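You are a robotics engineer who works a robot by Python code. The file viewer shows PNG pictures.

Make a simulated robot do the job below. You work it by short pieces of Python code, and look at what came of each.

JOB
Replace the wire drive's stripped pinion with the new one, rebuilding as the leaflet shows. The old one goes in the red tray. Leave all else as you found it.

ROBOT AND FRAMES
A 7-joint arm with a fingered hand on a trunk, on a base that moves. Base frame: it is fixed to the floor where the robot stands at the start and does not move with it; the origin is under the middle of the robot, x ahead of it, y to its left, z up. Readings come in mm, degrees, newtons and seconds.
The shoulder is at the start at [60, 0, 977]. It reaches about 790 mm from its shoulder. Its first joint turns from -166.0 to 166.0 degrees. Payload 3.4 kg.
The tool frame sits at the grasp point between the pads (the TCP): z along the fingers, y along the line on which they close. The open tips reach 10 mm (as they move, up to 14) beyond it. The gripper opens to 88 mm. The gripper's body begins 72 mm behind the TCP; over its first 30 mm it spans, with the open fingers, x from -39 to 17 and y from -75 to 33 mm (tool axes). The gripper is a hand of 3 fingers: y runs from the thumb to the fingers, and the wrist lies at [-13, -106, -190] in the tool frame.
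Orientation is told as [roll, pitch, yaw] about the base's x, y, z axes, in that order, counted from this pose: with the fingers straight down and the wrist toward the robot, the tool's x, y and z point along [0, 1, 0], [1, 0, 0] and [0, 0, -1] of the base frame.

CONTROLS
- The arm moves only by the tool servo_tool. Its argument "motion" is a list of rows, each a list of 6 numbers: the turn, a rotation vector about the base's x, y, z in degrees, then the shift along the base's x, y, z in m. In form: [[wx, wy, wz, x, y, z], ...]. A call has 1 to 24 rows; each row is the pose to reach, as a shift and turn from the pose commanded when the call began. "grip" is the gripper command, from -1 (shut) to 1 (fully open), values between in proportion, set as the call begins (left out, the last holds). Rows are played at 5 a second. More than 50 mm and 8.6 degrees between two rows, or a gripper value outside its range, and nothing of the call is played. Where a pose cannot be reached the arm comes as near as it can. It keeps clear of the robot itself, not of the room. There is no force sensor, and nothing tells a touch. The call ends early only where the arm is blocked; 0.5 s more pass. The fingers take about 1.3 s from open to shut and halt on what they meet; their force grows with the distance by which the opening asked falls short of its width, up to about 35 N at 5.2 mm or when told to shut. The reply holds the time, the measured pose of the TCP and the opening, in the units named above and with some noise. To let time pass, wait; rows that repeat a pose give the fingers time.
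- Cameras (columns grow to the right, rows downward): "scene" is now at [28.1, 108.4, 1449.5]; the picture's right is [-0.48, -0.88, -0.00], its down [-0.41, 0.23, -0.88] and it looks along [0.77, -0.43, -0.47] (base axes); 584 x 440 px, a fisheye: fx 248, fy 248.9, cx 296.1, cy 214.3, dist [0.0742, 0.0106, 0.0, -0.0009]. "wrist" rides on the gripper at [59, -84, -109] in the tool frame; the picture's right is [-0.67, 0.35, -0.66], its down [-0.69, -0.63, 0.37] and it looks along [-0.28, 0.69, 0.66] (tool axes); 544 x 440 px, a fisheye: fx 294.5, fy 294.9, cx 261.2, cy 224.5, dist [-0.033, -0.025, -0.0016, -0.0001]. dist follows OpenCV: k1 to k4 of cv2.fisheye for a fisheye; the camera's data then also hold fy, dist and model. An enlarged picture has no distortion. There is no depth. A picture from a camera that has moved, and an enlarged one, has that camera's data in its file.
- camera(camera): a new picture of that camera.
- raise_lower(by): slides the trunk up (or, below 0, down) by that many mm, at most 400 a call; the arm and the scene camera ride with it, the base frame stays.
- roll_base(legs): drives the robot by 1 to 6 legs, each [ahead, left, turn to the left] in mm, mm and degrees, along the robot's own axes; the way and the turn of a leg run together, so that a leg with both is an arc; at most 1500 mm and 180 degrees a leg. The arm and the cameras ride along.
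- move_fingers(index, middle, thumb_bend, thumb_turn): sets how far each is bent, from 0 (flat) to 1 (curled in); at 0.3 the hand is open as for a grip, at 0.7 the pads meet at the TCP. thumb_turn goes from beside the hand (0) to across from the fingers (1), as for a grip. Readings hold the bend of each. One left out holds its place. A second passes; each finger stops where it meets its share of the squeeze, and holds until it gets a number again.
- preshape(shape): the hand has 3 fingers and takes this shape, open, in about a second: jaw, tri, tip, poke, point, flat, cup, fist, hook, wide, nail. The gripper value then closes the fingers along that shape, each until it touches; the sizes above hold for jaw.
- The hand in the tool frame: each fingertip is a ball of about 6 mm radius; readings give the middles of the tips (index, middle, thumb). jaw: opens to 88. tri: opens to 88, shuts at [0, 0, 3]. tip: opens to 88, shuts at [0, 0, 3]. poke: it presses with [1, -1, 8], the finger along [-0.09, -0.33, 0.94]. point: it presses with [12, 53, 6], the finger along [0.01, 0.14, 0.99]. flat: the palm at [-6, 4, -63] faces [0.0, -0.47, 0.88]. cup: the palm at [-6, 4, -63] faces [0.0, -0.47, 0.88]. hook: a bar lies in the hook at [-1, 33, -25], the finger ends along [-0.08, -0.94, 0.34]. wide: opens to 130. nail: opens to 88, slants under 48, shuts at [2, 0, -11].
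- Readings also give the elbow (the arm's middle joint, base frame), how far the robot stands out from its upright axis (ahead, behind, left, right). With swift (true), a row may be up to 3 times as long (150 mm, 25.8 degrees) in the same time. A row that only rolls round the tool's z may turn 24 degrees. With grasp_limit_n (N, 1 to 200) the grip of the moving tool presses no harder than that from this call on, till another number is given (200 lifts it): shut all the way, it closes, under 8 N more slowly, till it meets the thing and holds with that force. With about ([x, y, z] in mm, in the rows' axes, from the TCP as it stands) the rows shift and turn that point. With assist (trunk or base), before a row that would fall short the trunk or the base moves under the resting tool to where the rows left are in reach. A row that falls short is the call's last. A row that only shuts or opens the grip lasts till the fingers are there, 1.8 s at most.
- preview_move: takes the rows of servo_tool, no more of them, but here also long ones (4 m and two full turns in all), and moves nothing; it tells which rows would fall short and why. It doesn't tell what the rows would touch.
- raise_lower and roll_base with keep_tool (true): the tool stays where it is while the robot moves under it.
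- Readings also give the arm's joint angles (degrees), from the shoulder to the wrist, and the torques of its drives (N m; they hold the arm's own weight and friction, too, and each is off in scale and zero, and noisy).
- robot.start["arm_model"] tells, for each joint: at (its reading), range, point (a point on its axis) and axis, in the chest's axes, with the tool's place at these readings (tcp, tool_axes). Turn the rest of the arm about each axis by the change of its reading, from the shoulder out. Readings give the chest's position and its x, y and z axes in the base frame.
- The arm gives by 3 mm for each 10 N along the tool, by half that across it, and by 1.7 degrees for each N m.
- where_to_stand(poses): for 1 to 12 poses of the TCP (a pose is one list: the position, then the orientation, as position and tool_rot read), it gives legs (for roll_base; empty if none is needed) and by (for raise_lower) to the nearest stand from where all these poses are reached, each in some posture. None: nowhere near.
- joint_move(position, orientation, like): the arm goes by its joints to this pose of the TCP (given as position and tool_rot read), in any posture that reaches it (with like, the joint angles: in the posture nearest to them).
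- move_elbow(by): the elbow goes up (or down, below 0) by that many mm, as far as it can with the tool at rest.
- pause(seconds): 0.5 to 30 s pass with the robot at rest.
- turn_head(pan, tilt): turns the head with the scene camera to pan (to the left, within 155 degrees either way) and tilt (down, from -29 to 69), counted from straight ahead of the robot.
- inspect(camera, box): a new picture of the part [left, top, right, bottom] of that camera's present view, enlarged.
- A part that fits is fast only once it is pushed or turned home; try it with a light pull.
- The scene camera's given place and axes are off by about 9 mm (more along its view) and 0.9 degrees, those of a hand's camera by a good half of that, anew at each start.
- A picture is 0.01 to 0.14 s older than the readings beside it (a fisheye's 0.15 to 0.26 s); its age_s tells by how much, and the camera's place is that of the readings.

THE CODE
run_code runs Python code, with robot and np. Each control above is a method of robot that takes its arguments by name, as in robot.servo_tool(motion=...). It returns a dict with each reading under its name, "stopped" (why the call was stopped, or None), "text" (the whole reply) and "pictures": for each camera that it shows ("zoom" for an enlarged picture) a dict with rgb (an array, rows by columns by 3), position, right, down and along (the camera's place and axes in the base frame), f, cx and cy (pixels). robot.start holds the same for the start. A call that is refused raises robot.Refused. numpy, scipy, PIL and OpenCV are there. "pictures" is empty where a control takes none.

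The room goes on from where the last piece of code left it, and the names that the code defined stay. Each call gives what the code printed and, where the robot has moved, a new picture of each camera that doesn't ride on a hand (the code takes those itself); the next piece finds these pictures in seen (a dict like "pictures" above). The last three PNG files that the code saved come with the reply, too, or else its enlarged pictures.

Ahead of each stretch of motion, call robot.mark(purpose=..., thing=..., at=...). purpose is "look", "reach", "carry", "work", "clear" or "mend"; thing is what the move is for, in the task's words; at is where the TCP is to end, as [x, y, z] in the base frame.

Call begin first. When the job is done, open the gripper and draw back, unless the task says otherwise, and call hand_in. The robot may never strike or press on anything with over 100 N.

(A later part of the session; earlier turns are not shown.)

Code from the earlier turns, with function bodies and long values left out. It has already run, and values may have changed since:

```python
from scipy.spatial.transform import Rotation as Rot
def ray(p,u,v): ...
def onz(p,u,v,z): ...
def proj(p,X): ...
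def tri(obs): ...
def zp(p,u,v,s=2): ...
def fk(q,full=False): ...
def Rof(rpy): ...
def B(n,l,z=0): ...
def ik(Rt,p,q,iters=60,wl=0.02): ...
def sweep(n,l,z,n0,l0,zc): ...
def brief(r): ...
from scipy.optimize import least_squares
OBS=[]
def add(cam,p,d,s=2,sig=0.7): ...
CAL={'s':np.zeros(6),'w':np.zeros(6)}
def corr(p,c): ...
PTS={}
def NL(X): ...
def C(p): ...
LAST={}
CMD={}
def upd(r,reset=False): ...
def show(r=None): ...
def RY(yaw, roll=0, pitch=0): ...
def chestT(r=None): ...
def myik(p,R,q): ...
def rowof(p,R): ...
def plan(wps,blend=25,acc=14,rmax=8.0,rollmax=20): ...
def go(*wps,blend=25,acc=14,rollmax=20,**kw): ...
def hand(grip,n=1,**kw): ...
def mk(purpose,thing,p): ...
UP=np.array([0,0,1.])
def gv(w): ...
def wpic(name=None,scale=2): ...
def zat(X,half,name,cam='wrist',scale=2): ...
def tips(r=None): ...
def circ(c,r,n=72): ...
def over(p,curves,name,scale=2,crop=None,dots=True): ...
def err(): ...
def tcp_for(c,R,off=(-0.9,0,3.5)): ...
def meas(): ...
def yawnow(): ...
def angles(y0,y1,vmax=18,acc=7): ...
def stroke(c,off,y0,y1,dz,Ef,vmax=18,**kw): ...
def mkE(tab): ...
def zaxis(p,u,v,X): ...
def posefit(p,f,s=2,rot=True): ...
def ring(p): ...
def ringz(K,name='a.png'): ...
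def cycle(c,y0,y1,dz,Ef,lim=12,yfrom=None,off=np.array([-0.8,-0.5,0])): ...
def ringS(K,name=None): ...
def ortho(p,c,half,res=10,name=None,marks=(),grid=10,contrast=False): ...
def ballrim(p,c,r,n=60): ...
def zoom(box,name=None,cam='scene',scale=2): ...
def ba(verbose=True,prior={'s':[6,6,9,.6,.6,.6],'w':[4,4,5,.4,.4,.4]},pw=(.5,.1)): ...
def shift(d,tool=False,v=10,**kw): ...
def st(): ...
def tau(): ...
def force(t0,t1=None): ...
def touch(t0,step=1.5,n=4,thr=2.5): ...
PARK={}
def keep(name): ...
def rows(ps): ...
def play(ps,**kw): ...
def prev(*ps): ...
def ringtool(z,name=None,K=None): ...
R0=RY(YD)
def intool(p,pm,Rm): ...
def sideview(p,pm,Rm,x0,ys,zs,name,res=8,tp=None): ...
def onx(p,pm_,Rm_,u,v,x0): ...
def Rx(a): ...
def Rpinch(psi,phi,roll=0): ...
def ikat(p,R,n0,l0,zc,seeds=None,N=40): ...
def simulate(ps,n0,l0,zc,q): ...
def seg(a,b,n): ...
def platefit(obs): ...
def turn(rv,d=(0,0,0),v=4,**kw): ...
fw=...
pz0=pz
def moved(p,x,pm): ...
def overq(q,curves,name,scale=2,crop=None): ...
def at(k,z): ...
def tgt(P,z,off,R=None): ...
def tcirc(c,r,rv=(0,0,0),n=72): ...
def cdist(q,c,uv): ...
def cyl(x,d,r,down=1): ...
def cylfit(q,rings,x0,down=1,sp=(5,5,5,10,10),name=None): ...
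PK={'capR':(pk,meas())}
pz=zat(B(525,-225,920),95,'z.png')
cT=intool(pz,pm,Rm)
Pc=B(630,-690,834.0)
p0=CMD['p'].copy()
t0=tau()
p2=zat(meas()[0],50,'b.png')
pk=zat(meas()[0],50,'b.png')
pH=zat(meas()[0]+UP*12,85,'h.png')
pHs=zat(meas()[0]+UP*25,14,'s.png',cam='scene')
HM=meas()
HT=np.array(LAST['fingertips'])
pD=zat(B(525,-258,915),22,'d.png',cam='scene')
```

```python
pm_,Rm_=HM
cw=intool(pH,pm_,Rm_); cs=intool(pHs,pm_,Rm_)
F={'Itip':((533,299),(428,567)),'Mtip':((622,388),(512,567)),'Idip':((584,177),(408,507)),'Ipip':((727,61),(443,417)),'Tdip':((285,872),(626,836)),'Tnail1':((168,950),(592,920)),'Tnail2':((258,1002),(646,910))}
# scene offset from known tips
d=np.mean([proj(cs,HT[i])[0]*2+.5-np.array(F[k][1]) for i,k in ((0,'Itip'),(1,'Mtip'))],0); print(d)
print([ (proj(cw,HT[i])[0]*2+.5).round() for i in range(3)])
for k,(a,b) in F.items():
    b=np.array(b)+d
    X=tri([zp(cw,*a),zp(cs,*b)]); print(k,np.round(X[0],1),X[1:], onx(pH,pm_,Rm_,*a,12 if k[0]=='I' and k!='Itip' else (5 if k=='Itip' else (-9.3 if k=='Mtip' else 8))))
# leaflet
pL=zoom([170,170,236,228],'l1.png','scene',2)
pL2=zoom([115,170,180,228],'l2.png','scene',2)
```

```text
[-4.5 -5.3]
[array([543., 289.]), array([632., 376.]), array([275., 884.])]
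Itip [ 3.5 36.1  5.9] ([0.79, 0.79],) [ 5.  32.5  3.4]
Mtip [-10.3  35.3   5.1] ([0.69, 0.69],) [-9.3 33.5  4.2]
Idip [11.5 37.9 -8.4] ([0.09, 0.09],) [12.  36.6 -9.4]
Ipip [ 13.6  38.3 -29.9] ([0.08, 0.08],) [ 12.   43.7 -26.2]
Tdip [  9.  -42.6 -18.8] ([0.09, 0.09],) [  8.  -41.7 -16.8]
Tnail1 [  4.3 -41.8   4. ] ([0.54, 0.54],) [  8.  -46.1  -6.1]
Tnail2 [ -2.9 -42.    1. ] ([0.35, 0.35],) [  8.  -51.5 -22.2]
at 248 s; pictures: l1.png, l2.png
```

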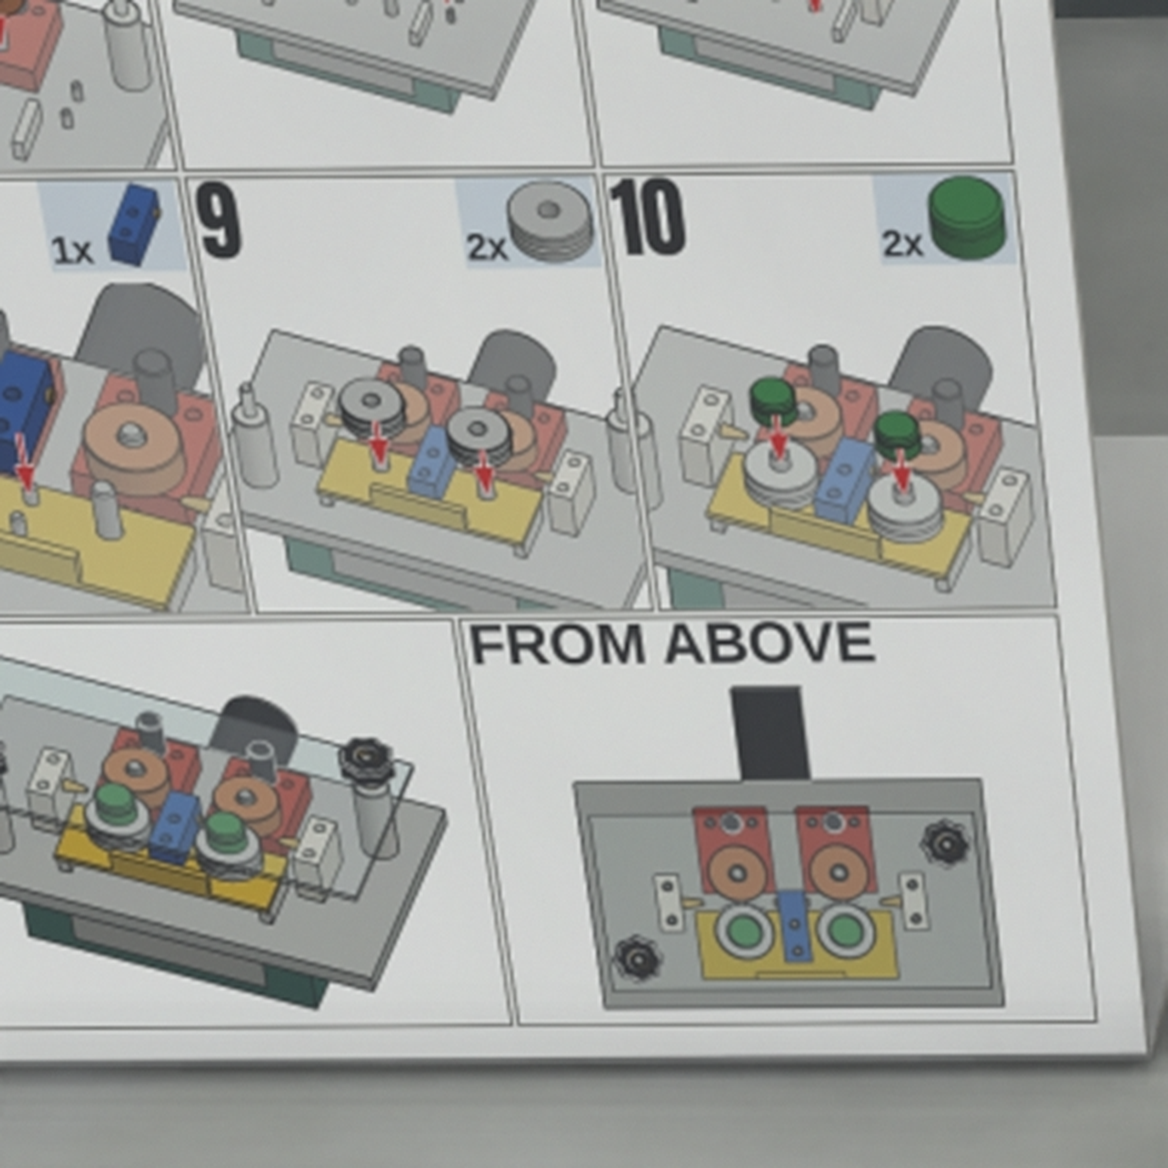

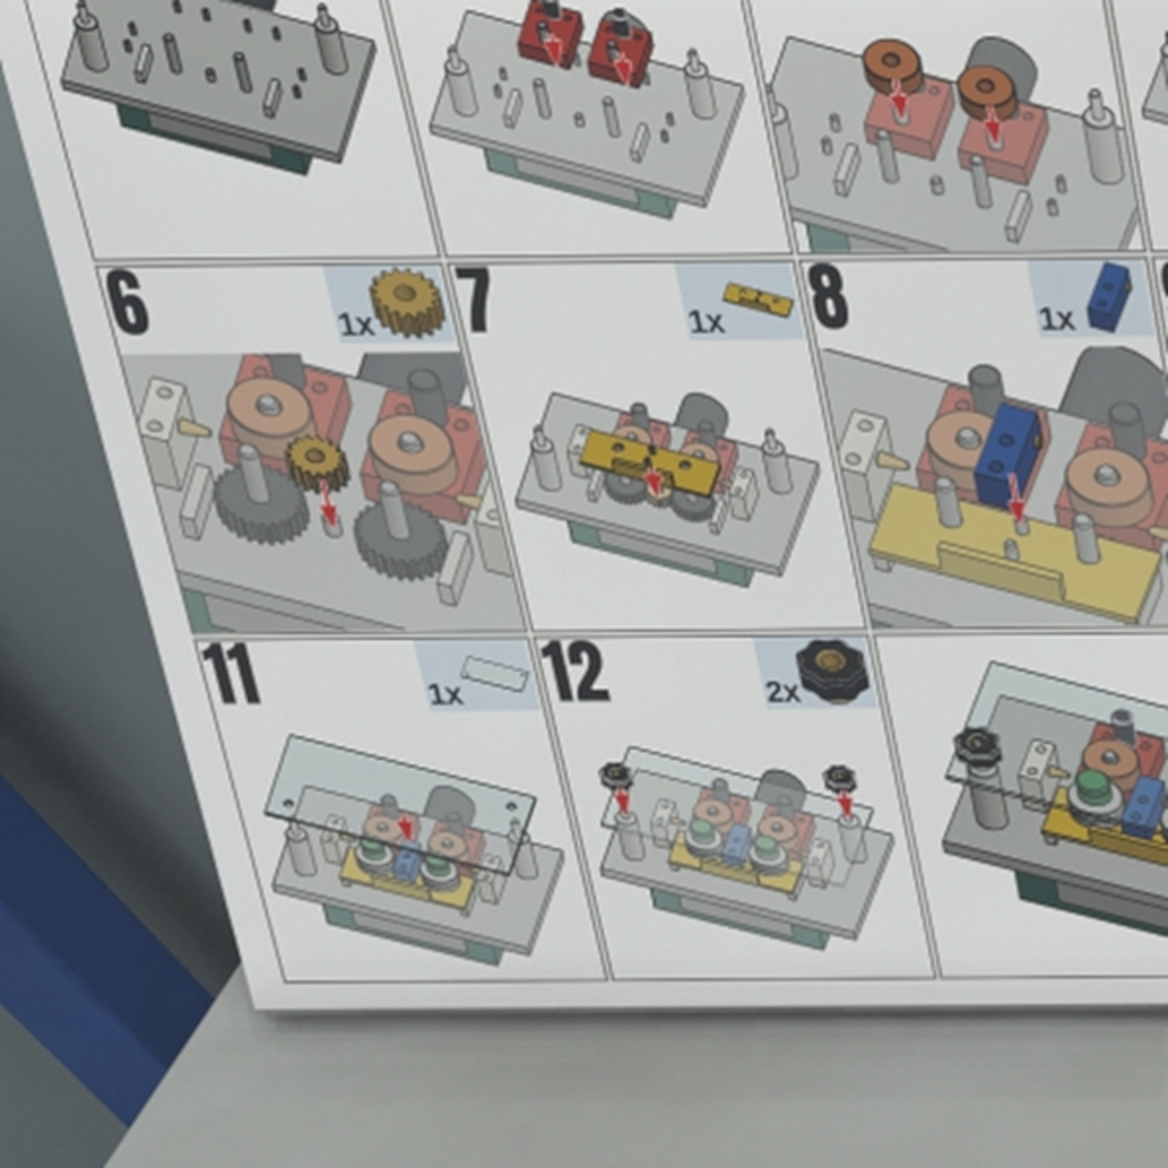

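```python
def onxq(q,u,v,x0):
    o,d=ray(*zp(q,u,v)); return o+d*(x0-o[0])/d[0]
for nm,q,pts in (('w54',cw,{'Itip':(533,299,5),'Mtip':(622,388,-9.3),'Idip':(584,177,11.5),'Ipip':(727,61,12.5),'Tdip':(285,872,8.5)}),
                 ('w38',cT,{'Itip':(605,321,5),'Mtip':(684,401,-9.3),'Idip':(651,209,11.5),'Ipip':(779,92,12.5),'Tdip':(450,692,8.5)}),
                 ('w19',intool(p2,PARK['capL']['p'],PARK['capL']['Rm']),{'Idip':(665,72,11.5),'Tdip':(407,806,8.5)})):
    print(nm,{k:np.round(onxq(q,*v),1).tolist() for k,v in pts.items()})
print('ball r', 54/2/cw['f']*np.linalg.norm(HT[0]-cw['position']))
# heights
add('w',pz0,{**fw,'lipTBL':(216,567),'lipTBR':(630,870),'bFL':(436,618),'bFR':(553,708),'yBL':(241,160),'yBR':(966,750)})
fD={'b1':(584,688),'b2':(589,579),'bBL':(535,452),'bBR':(654,451),'pL':(376,386),'pR':(822,382),'wL1':(36,580),'wL2':(56,449),'yFL':(131,885),'yFR':(1044,878),'rLL':(313,286),'rRL':(736,281),'rRR':(910,280),'wR2':(1138,439),'wR1':(1146,569),'rBR':(969,231),
 'lipTBL':(373,804),'lipTBR':(793,800),'bFL':(521,735),'bFR':(647,733),'yBL':(163,608),'yBR':(1034,600),'shL':(353,586),'shR':(820,582)}
add('s',pD,fD)
P_old={k:v.copy() for k,v in PTS.items()}; CAL_old={k:v.copy() for k,v in CAL.items()}
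# standalone: shift each camera to the known points, then triangulate the new ones
def fitcam(p,f,sr=0.3):
    names=[n for n in f if n in PTS]; X=np.array([PTS[n] for n in names]); uv=(np.array([f[n] for n in names])+.5)/2-.5
    q0=C(p); c=X.mean(0)
    s_=least_squares(lambda x:np.r_[(proj(moved(p,x,c),X)-uv).ravel(),x[3:]/sr,x[:3]/3],np.zeros(6))
    return moved(p,s_.x,c),s_
qD,s_=fitcam(pD,fD); print(NL(s_.x[:3]),np.round(s_.fun,1))
qW,s_=fitcam(pz0,fw)
f2={'b1':(690,850),'wL1':(214,204),'wL2':(331,81),'rLL':(590,133),'yFL':(8,660)}
q2,s_=fitcam(pz,f2)
obs={'lipTBL':[(qD,373,804),(qW,216,567),(q2,393,824)],'lipTBR':[(qD,793,800),(qW,630,870)],'bFL':[(qD,521,735),(qW,436,618),(q2,607,866)],'bFR':[(qD,647,733),(qW,553,708),(q2,722,962)],'yBL':[(qD,163,608),(qW,241,160),(q2,284,325)],'yBR':[(qD,1034,600),(qW,966,750)],'shR':[(qD,820,582),(q2,953,905)]}
for k,o in obs.items():
    X=tri([zp(q,u,v) for q,u,v in o]); print(k,NL(X[0]),X[1:])
del OBS[-(len(fD)+len(fw)+6):]
```

```text
w54 {'Itip': [5.0, 32.5, 3.4], 'Mtip': [-9.3, 33.5, 4.2], 'Idip': [11.5, 38.1, -8.1], 'Ipip': [12.5, 42.1, -27.3], 'Tdip': [8.5, -42.2, -17.9]}
w38 {'Itip': [5.0, 18.4, -1.7], 'Mtip': [-9.3, 20.0, 0.0], 'Idip': [11.5, 24.3, -13.1], 'Ipip': [12.5, 32.3, -30.1], 'Tdip': [8.5, -38.0, -20.5]}
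w19 {'Idip': [11.5, 17.7, -10.3], 'Tdip': [8.5, -29.5, -19.1]}
ball r 5.596518278418702
[ 0.2  0.1 -0.7] [-0.  -0.3 -0.2 -0.4  1.5 -0.4 -0.4  0.1 -0.7  1.2 -0.6  0.6  0.3 -0.5 -0.3 -0.   0.   0.7  0.1 -0.2  0.3 -0.5 -0.2 -0.2 -0.  -0.6 -0.1 -0.  -0.2  0.1  0.4
  0.5 -0.2 -0.1 -0.   0.1  0.  -0.2]
lipTBL [ 488.8 -228.6  911.5] ([0.15, 0.13, 0.16],)
lipTBR [ 489.2 -288.2  911.6] ([0.17, 0.17],)
bFL [ 497.1 -249.6  916.7] ([0.23, 0.33, 0.41],)
bFR [ 497.3 -267.3  916.8] ([0.18, 0.45, 0.53],)
yBL [ 532.6 -191.9  896.9] ([0.23, 0.17, 0.06],)
yBR [ 534.2 -324.   896.6] ([0.03, 0.03],)
shR [ 519.3 -292.   922.7] ([0.09, 0.09],)
at 248 s; pictures: none, as the robot has not moved
```

```python
def RT(yaw,tilt):
    # tilt>0: thumb side lower, tool z leaning toward the fingers' side
    return RY(yaw)@Rot.from_rotvec([-np.radians(tilt),0,0]).as_matrix()
Rr_=RT(42.5,7); print(NL(Rr_[:,2]),NL(Rr_[:,1]))
PTS['shR']=np.r_[PTS['capR'][:2],922.6]; PTS['shL']=np.r_[PTS['capL'][:2],922.6]
for k,v in {'lipTBL':(488.8,-228.6,911.5),'lipTBR':(489.2,-288.2,911.6),'bFL':(497.1,-249.6,916.8),'bFR':(497.3,-267.3,916.8),'yBL':(532.6,-191.9,896.8),'yBR':(534.2,-324,896.6)}.items(): PTS[k]=B(*v)
Hr=np.r_[PTS['capR'][:2],945]
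mk('reach','right steel roller',Hr)
r=robot.preshape(shape='tip'); upd(r); st()
go((B(600,-600,950),RT(10,2),48),(B(530,-400,995),RT(32,6),48),(Hr+UP*25,Rr_,35),(Hr,Rr_,20),blend=30,grip=gv(47))
st()
pw=wpic('w.png')
pz=zat(B(525,-285,925),80,'z.png')
pS=zat(B(525,-285,935),20,'s.png',cam='scene')
```

```text
[ 0.1  0.1 -1. ] [0.7 0.7 0.1]
t 248.9 stop None NL [630.86, -690.33, 893.1] rot [0.1, -0.2, -17.7] err [0.86, -0.33, 1.5] w 86.1 q [-98.1, -39.3, -120.3, 102.5, -25.8, 25.1, -18.8] chest z 1016.5
   tips [[-0.2, 49.5, 1.0], [-8.3, -2.4, -36.6], [-0.2, -51.5, 1.9]] tau [0.41, 8.72, 3.75, -4.13, 0.12, -0.41, 0.08]
t 252.3 stop None NL [520.52, -290.13, 947.2] rot [-0.1, -7.0, 24.1] err [1.15, 1.82, 2.2] w 46.7 q [-80.4, -20.1, -56.2, 137.0, -3.6, 12.9, -19.9] chest z 1017.0
   tips [[-0.2, 28.8, 2.9], [-8.7, -3.2, -39.6], [0.5, -30.3, 2.9]] tau [0.04, -0.08, 1.39, -4.48, 0.17, -0.53, 0.04]
at 252 s; pictures: scene, w.png, z.png, s.png
```

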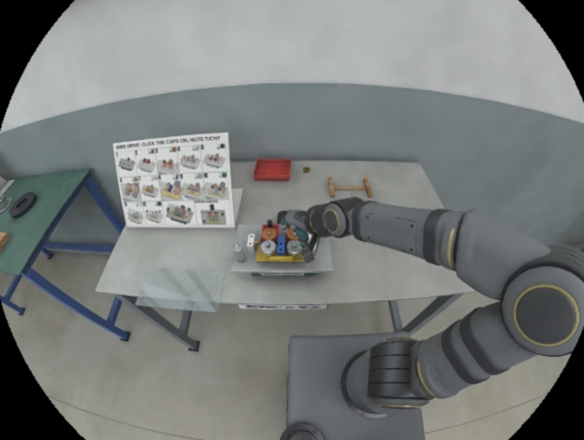

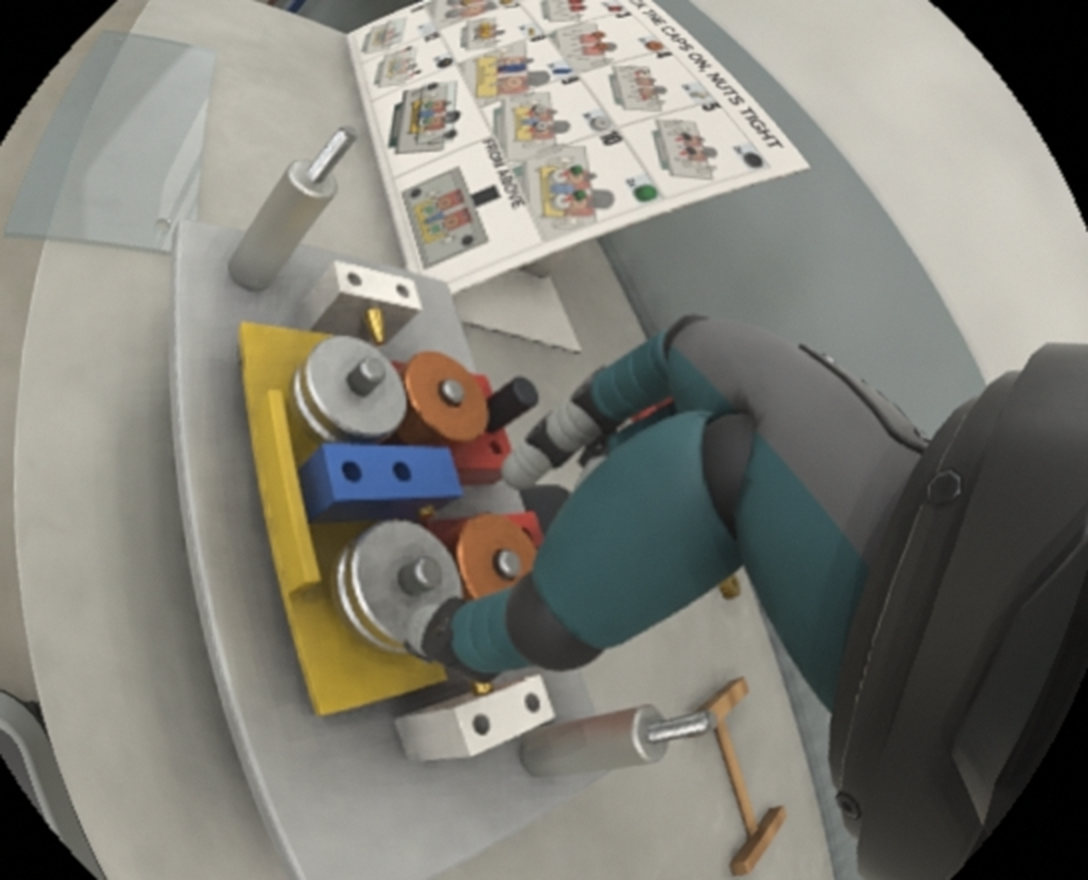

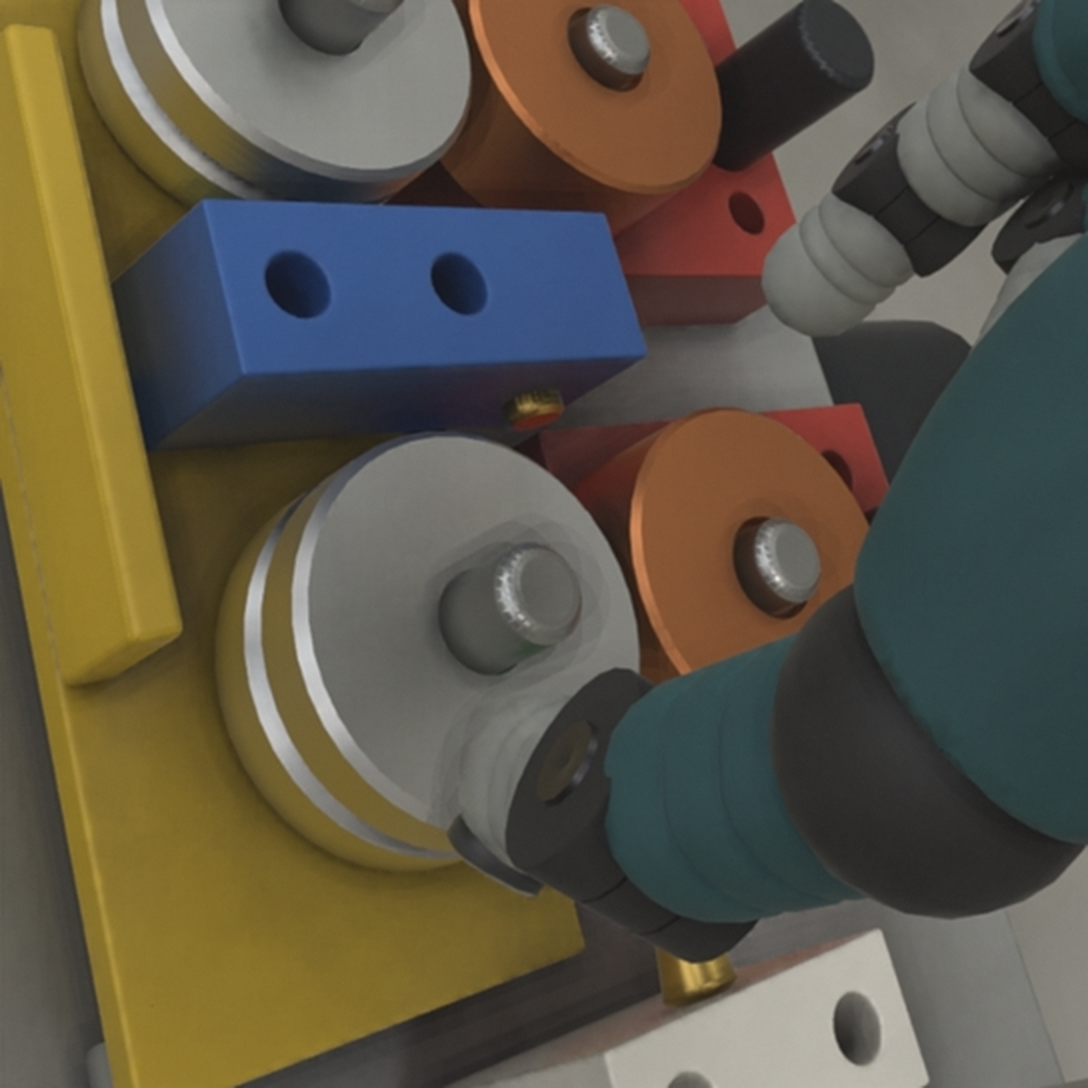

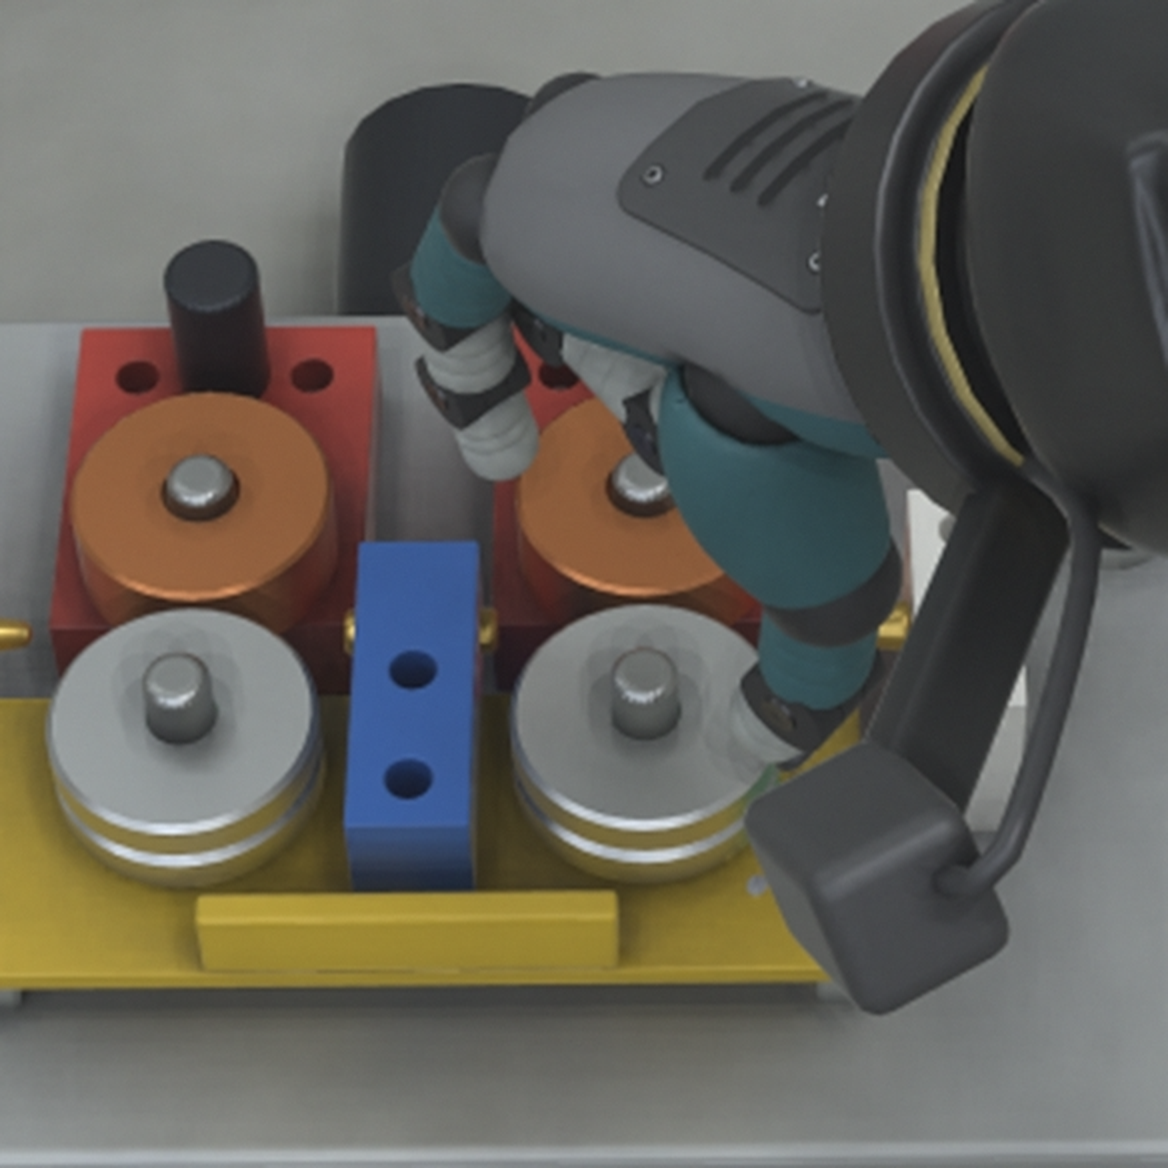

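```python
fw={'b1':(297.5,285),'b2':(459,284),'bBL':(603,213),'bBR':(646,355),'bFL':(203,200),'bFR':(242,376),'pL':(619,41),'pR':(794,556),'yFR':None,'wR2':(857,1029),'shR':(547,592),'yBR':(584,948),'rLR':None}
fw={k:v for k,v in fw.items() if v}
x=posefit(pz,fw); qW,_=fitcam(pz,fw)
fs={'b1':(408,778),'b2':(413,669),'bBL':(360,542),'bBR':(478,541),'bFL':(345,826),'bFR':(472,823),'pL':(201,476),'rLL':(137,376),'shL':(177,674),'shR':(645,669),'lipTBL':(197,894),'lipTBR':(617,890)}
qS,s_=fitcam(pS,fs); print(NL(s_.x[:3]),np.round(s_.fun,1))
X=tri([zp(qW,815,283),zp(qS,499,444)]); print('index tip',NL(X[0]),X[1])
Xd=tri([zp(qW,871,154),zp(qS,438,399)]); print('index dip pin',NL(Xd[0]),Xd[1])
Xt=tri([zp(qW,567,760),zp(qS,783,716)]); print('thumb dip pin',NL(Xt[0]),Xt[1])
pm,Rm=meas(); Rt=Rot.from_rotvec(np.radians(x[3:])).as_matrix()@Rm; pt=pm+x[:3]
for Y in (X,Xd,Xt): print('tool',Rt.T@(Y[0]-pt))
print('reading tips true',[NL(pt+Rt@np.array(t)) for t in LAST['fingertips']])
```

```text
true-reading [0.07, 0.21, 0.87] [0.08, 0.18, -0.07] res [-0.2, -0.5, 0.0, -0.6, 0.5, 1.2, -0.0, 0.0, 0.3, 0.8, 1.4, 0.5, 0.2, -2.0, -1.9, 0.9, 0.5, -0.5, -1.8, -1.5, 0.7, 1.6]
[ 0.9  0.2 -1.7] [ 0.3 -0.3 -0.  -0.4  1.2 -0.4 -0.2 -0.   0.7 -1.2 -0.8 -0.3 -1.2  1.2  0.2 -0.6 -0.4  0.6 -0.3  1.1  0.6 -0.1 -0.1  0.5  0.1 -0.2 -0.   0.3 -0.  -0.6]
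index tip [ 542.5 -271.2  946.6] [0.15, 0.15]
index dip pin [ 541.  -263.2  959.2] [0.37, 0.37]
thumb dip pin [ 484.6 -311.3  961.9] [0.06, 0.06]
tool [-0.9 28.4  4.9]
tool [ 6.  34.2 -7. ]
tool [  8.4 -39.1 -18.6]
reading tips true [array([ 542.1, -270.6,  948.7]), array([ 520.6, -301.7,  987. ]), array([ 498.3, -309.6,  941.5])]
at 252 s; pictures: none, as the robot has not moved
```

```python
def about(Rn,ptool,d):
    # new commanded pose: tool point ptool moves by d (NL), orientation Rn
    return CMD['p']+CMD['R']@ptool+B(*d)-Rn@ptool
Rr_=RT(41.2,7); It=np.array([-.5,28.6,3.5])
go((about(Rr_,It,(-2.5,-3.4,-25)),Rr_,12))
st()
pz=zat(B(525,-280,915),70,'z.png')
pS=zat(B(525,-275,920),16,'s.png',cam='scene')
```

```text
t 253.3 stop None NL [517.41, -294.74, 922.1] rot [0.0, -7.0, 22.9] err [0.97, 0.11, 2.1] w 46.7 q [-85.2, -18.5, -62.2, 140.2, -2.2, 7.1, -21.4] chest z 1017.0
   tips [[-0.2, 28.8, 2.9], [-8.7, -3.2, -39.6], [0.5, -30.3, 2.9]] tau [0.07, 0.59, 1.32, -4.22, 0.11, -0.53, 0.04]
at 253 s; pictures: scene, z.png, s.png
```

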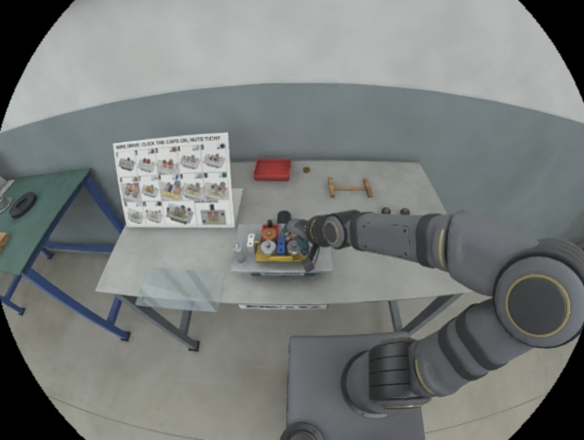

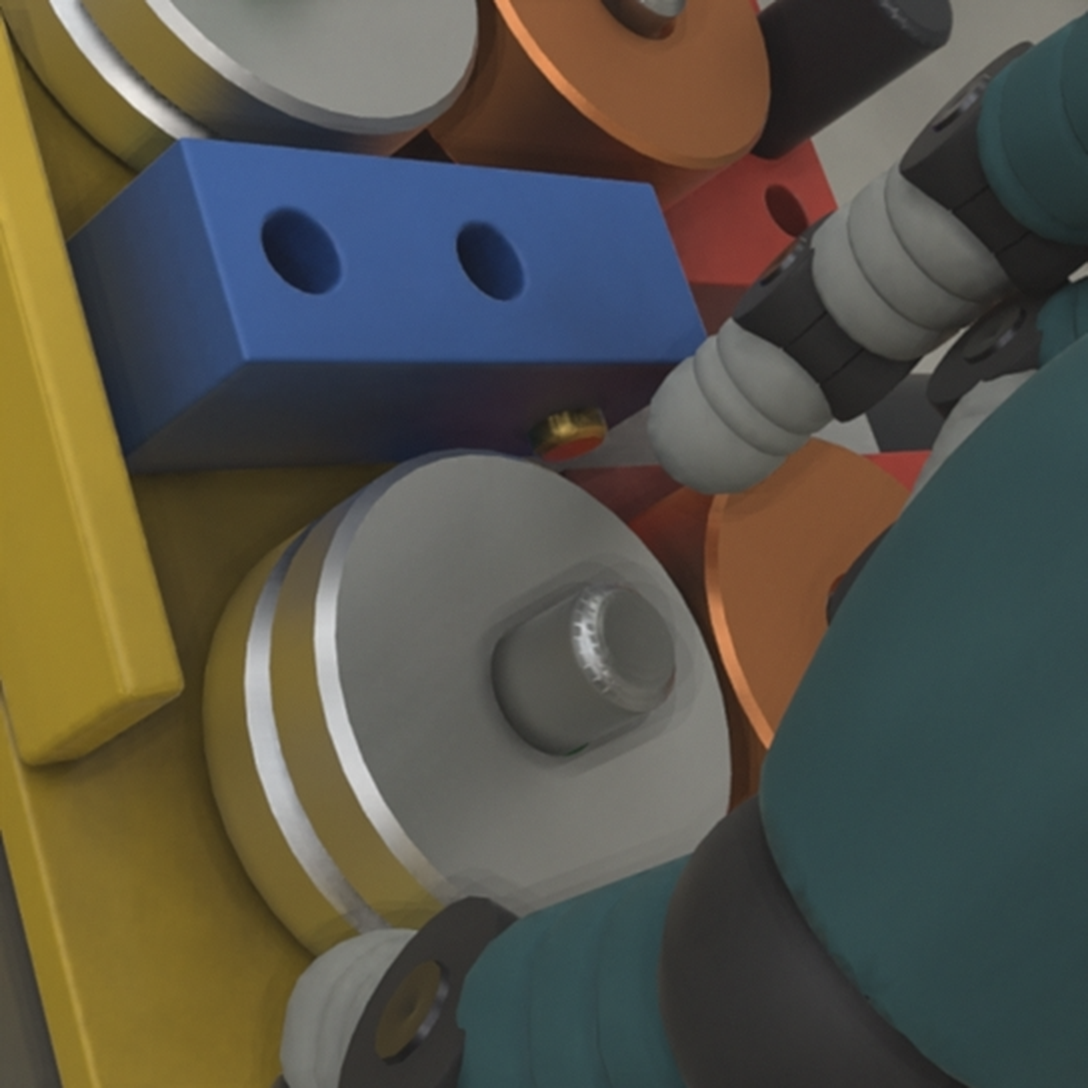

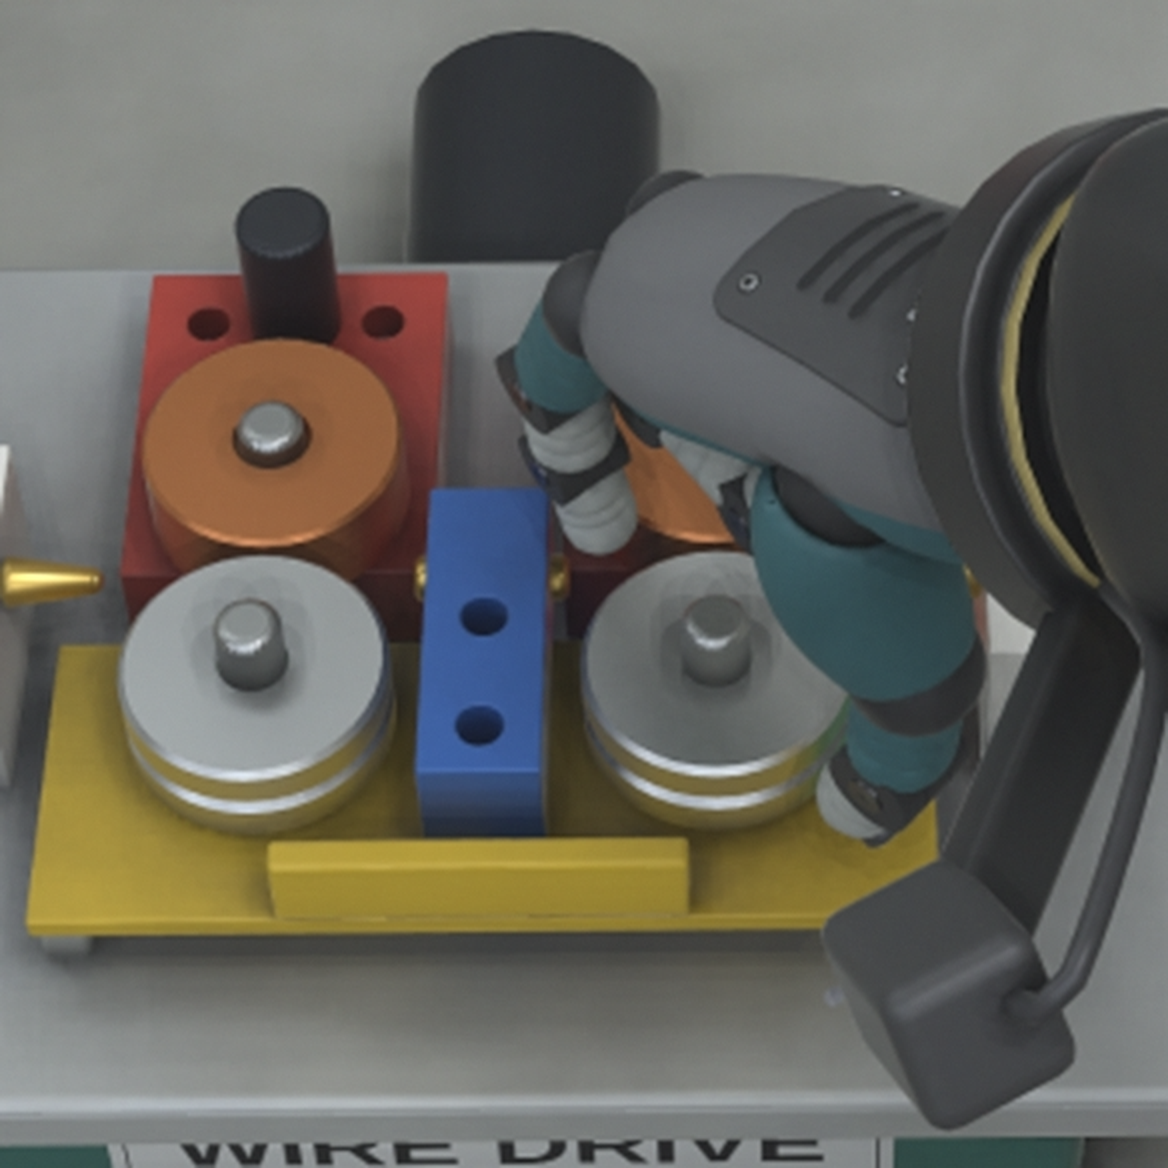

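```python
fw={'b1':(301,251),'b2':(490,260.5),'bBL':(650,183),'bFL':(181,138),'bFR':(246,360),'shR':(636,646),'lipTBR':(181,690)}
x=posefit(pz,fw); qW,_=fitcam(pz,fw)
fs={'b1':(479,725),'b2':(484,616),'bBL':(431,490),'bFL':(416,771),'bFR':(542,769),'pL':(271,422),'rLL':(208,323),'shL':(247,621),'shR':(715,617),'lipTBL':(269,842),'lipTBR':(688,838),'yBL':(60,646),'yFL':(28,922)}
qS,s_=fitcam(pS,fs); print(NL(s_.x[:3]),np.round(s_.fun,1))
X=tri([zp(qW,711,429),zp(qS,599,519)]); print('index tip',NL(X[0]),X[1])
Xt=tri([zp(qW,412,1012),zp(qS,868,797)]); print('thumb dip pin',NL(Xt[0]),Xt[1])
pm,Rm=meas(); Rt=Rot.from_rotvec(np.radians(x[3:])).as_matrix()@Rm; pt=pm+x[:3]
for Y in (X,Xt): print('tool',Rt.T@(Y[0]-pt))
print('reading tips true',[NL(pt+Rt@np.array(t)) for t in LAST['fingertips']])
print(robot.start['arm_model']['joints'][3] if 'joints' in robot.start['arm_model'] else robot.start['arm_model'])
```

```text
true-reading [0.36, 0.29, -0.92] [-0.06, -0.28, -0.15] res [-0.5, -1.2, 0.4, -0.7, 0.8, 1.4, -0.5, -0.4, 0.4, 1.5, -0.9, -1.0, 0.5, 0.6]
[ 0.1  0.1 -0.6] [ 0.2 -0.3 -0.1 -0.4  1.1 -0.8  0.7 -0.3 -0.4  0.1 -0.7  1.8  0.2 -0.5  0.2  0.6 -0.2  0.6  0.2 -0.8 -0.4 -0.2 -0.1 -0.6 -0.6  0.9  0.   0.  -0.1  0.   0.
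 -0.2]
index tip [ 538.5 -274.5  920.7] [0.03, 0.03]
thumb dip pin [ 481.1 -313.3  934.6] [0.3, 0.3]
tool [ 1.4 28.5  4. ]
tool [  9.8 -38.1 -18.3]
reading tips true [array([ 539.7, -275.6,  921.9]), array([ 517.3, -306.2,  960.1]), array([ 495.1, -313.6,  914.5])]
{'at': [78.05, 7.72, -39.93, 91.27, 37.57, 100.52, -117.37], 'range': [[-164.0, 164.0], [-84.0, 118.0], [-147.0, 147.0], [2.0, 147.0], [-164.0, 164.0], [-115.0, 115.0], [-172.0, 172.0]], 'point': [[60.9, 0.0, -153.2], [61.1, 0.0, 0.3], [63.3, -10.3, 77.7], [52.5, -64.2, 254.8], [6.3, -156.2, 276.3], [-93.3, -340.6, 250.0], [-51.3, -340.7, 194.0]], 'axis': [[-0.0011, 0.0, -1.0], [0.9783, 0.2071, -0.0011], [0.0289, -0.1314, 0.9909], [0.8818, -0.4635, -0.0872], [-0.4712, -0.8732, -0.1245], [0.7101, -0.4593, 0.5336], [0.6003, -0.0009, -0.7998]], 'slides': [False, False, False, False, False, False, False], 'tcp': [12.3, -328.2, 60.0], 'tool_axes': [[0.0002, 1.0, -0.001], [1.0, -0.0002, -0.0019], [-0.0019, -0.001, -1.0]]}
at 253 s; pictures: none, as the robot has not moved
```

```python
t0=tau()
go((CMD['p']+B(1.1,0.2,-3),Rr_,4),(CMD['p']+B(1.1,0.2,-10),Rr_,4),blend=1)
st(); print(force(t0))
pz=zat(B(525,-280,915),70,'z.png')
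pS=zat(B(525,-275,920),16,'s.png',cam='scene')
```

```text
t 254.4 stop None NL [518.9, -294.78, 911.6] rot [0.0, -7.0, 22.9] err [1.35, -0.12, 1.6] w 46.8 q [-91.3, -18.0, -68.7, 140.4, -1.6, 5.0, -22.7] chest z 1017.1
   tips [[-0.2, 28.8, 2.9], [-8.7, -3.2, -39.6], [0.5, -30.3, 2.9]] tau [0.03, 1.57, 1.01, -3.61, 0.09, -0.13, 0.03]
[0.5 0.5 2. ]
at 254 s; pictures: scene, z.png, s.png
```

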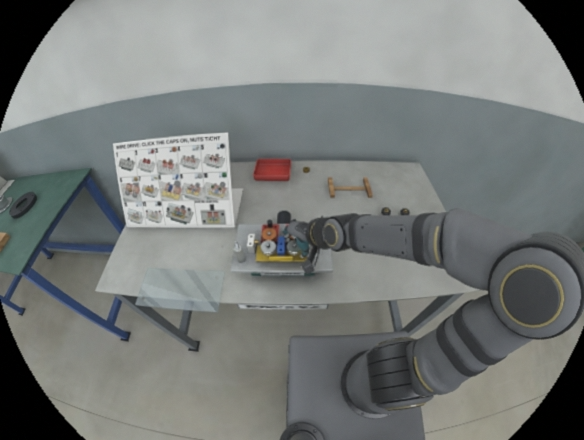

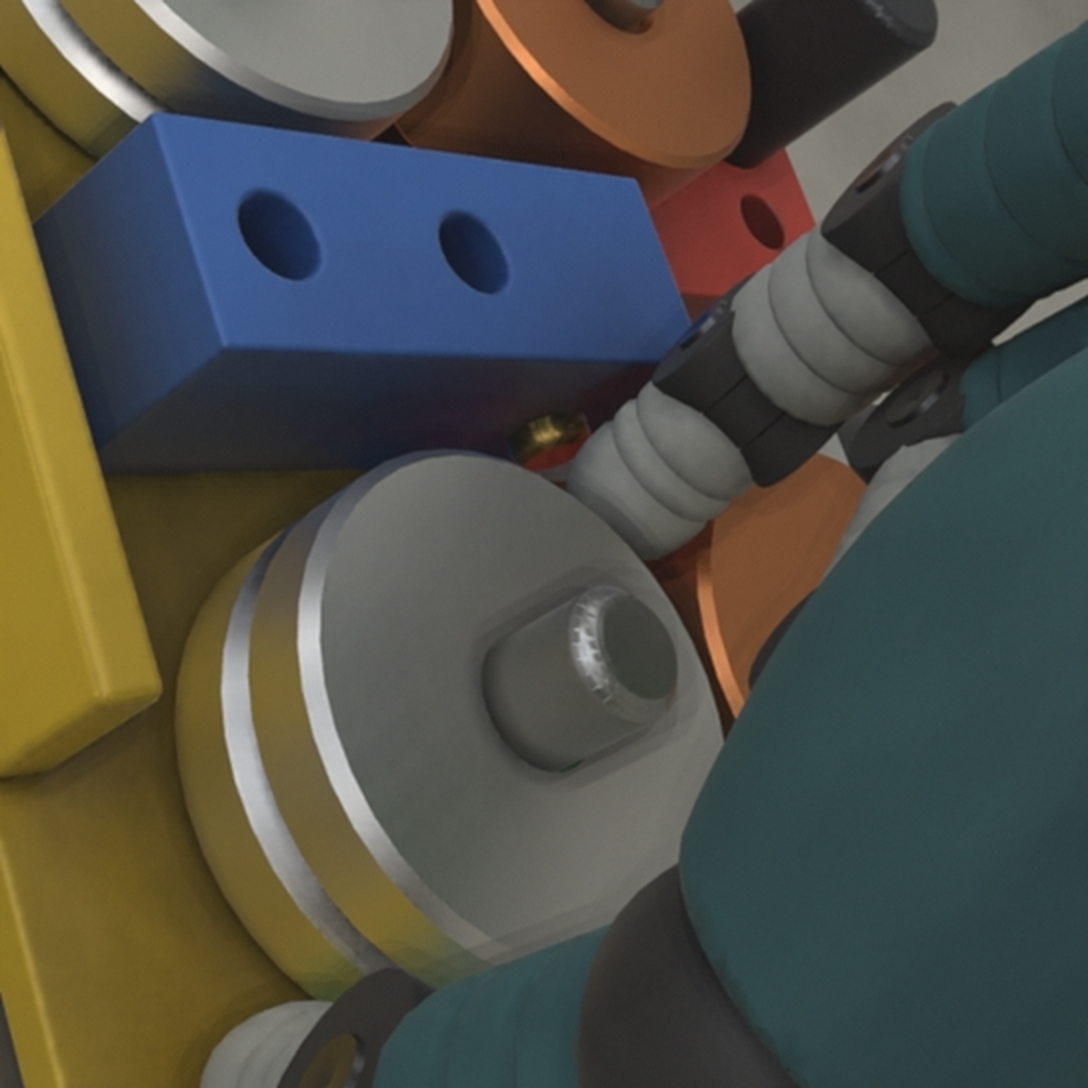

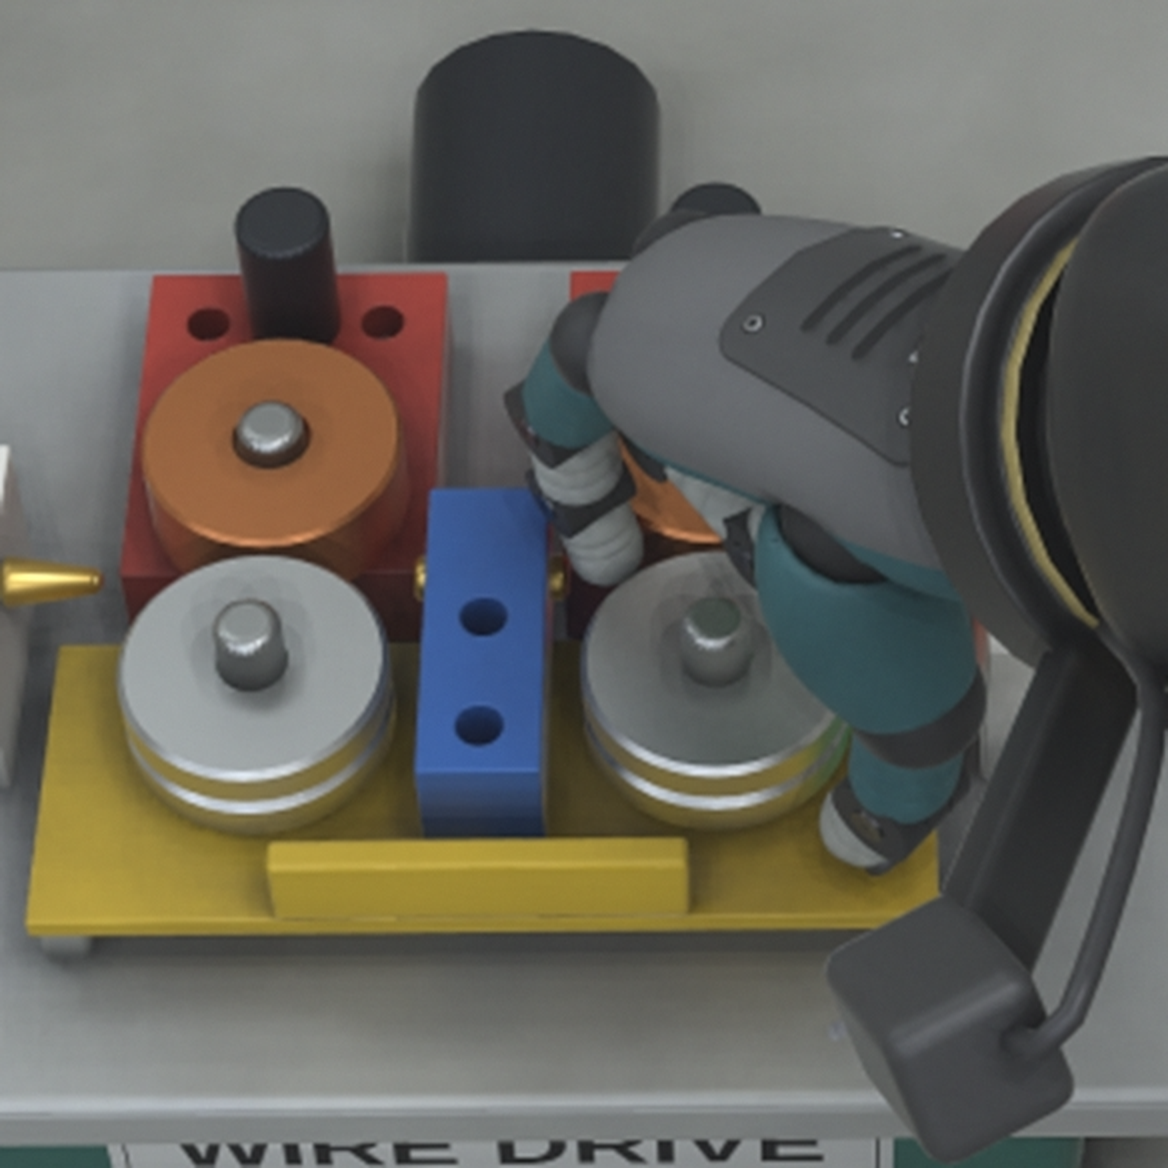

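```python
t0=tau()
hand(gv(32),grasp_limit_n=16); st(); print(force(t0))
keep('rolR_on')
mk('carry','right steel roller',B(560,-600,832))
t0=tau()
shift((0,0,8),v=4); st(); print(force(t0))
pz=zat(B(520,-290,915),80,'z.png')
pS=zat(B(525,-275,920),16,'s.png',cam='scene')
```

```text
t 255.9 stop None NL [519.44, -294.81, 911.0] rot [0.0, -6.9, 22.9] err [1.89, -0.16, 1.0] w 33.9 q [-91.5, -17.9, -69.0, 140.4, -1.6, 5.0, -22.7] chest z 1017.0
   tips [[-0.1, 24.3, 3.3], [-7.6, -2.7, -45.7], [-0.2, -22.7, 1.8]] tau [0.68, 1.25, 1.72, -3.16, 0.08, 0.04, 0.06]
[ 2.8  1.4 -2.9]
t 257.2 stop None NL [519.54, -293.2, 917.4] rot [-0.1, -6.8, 22.9] err [1.99, 1.46, -0.6] w 32.6 q [-87.8, -18.2, -64.9, 140.1, -1.8, 6.5, -22.1] chest z 1017.4
   tips [[-1.1, 24.0, 3.9], [-6.0, -2.1, -48.7], [-0.2, -22.7, 1.8]] tau [0.64, -0.25, 2.09, -4.22, 0.06, -0.12, 0.1]
[ 3.1  2.1 -6.9]
at 257 s; pictures: scene, z.png, s.png
```

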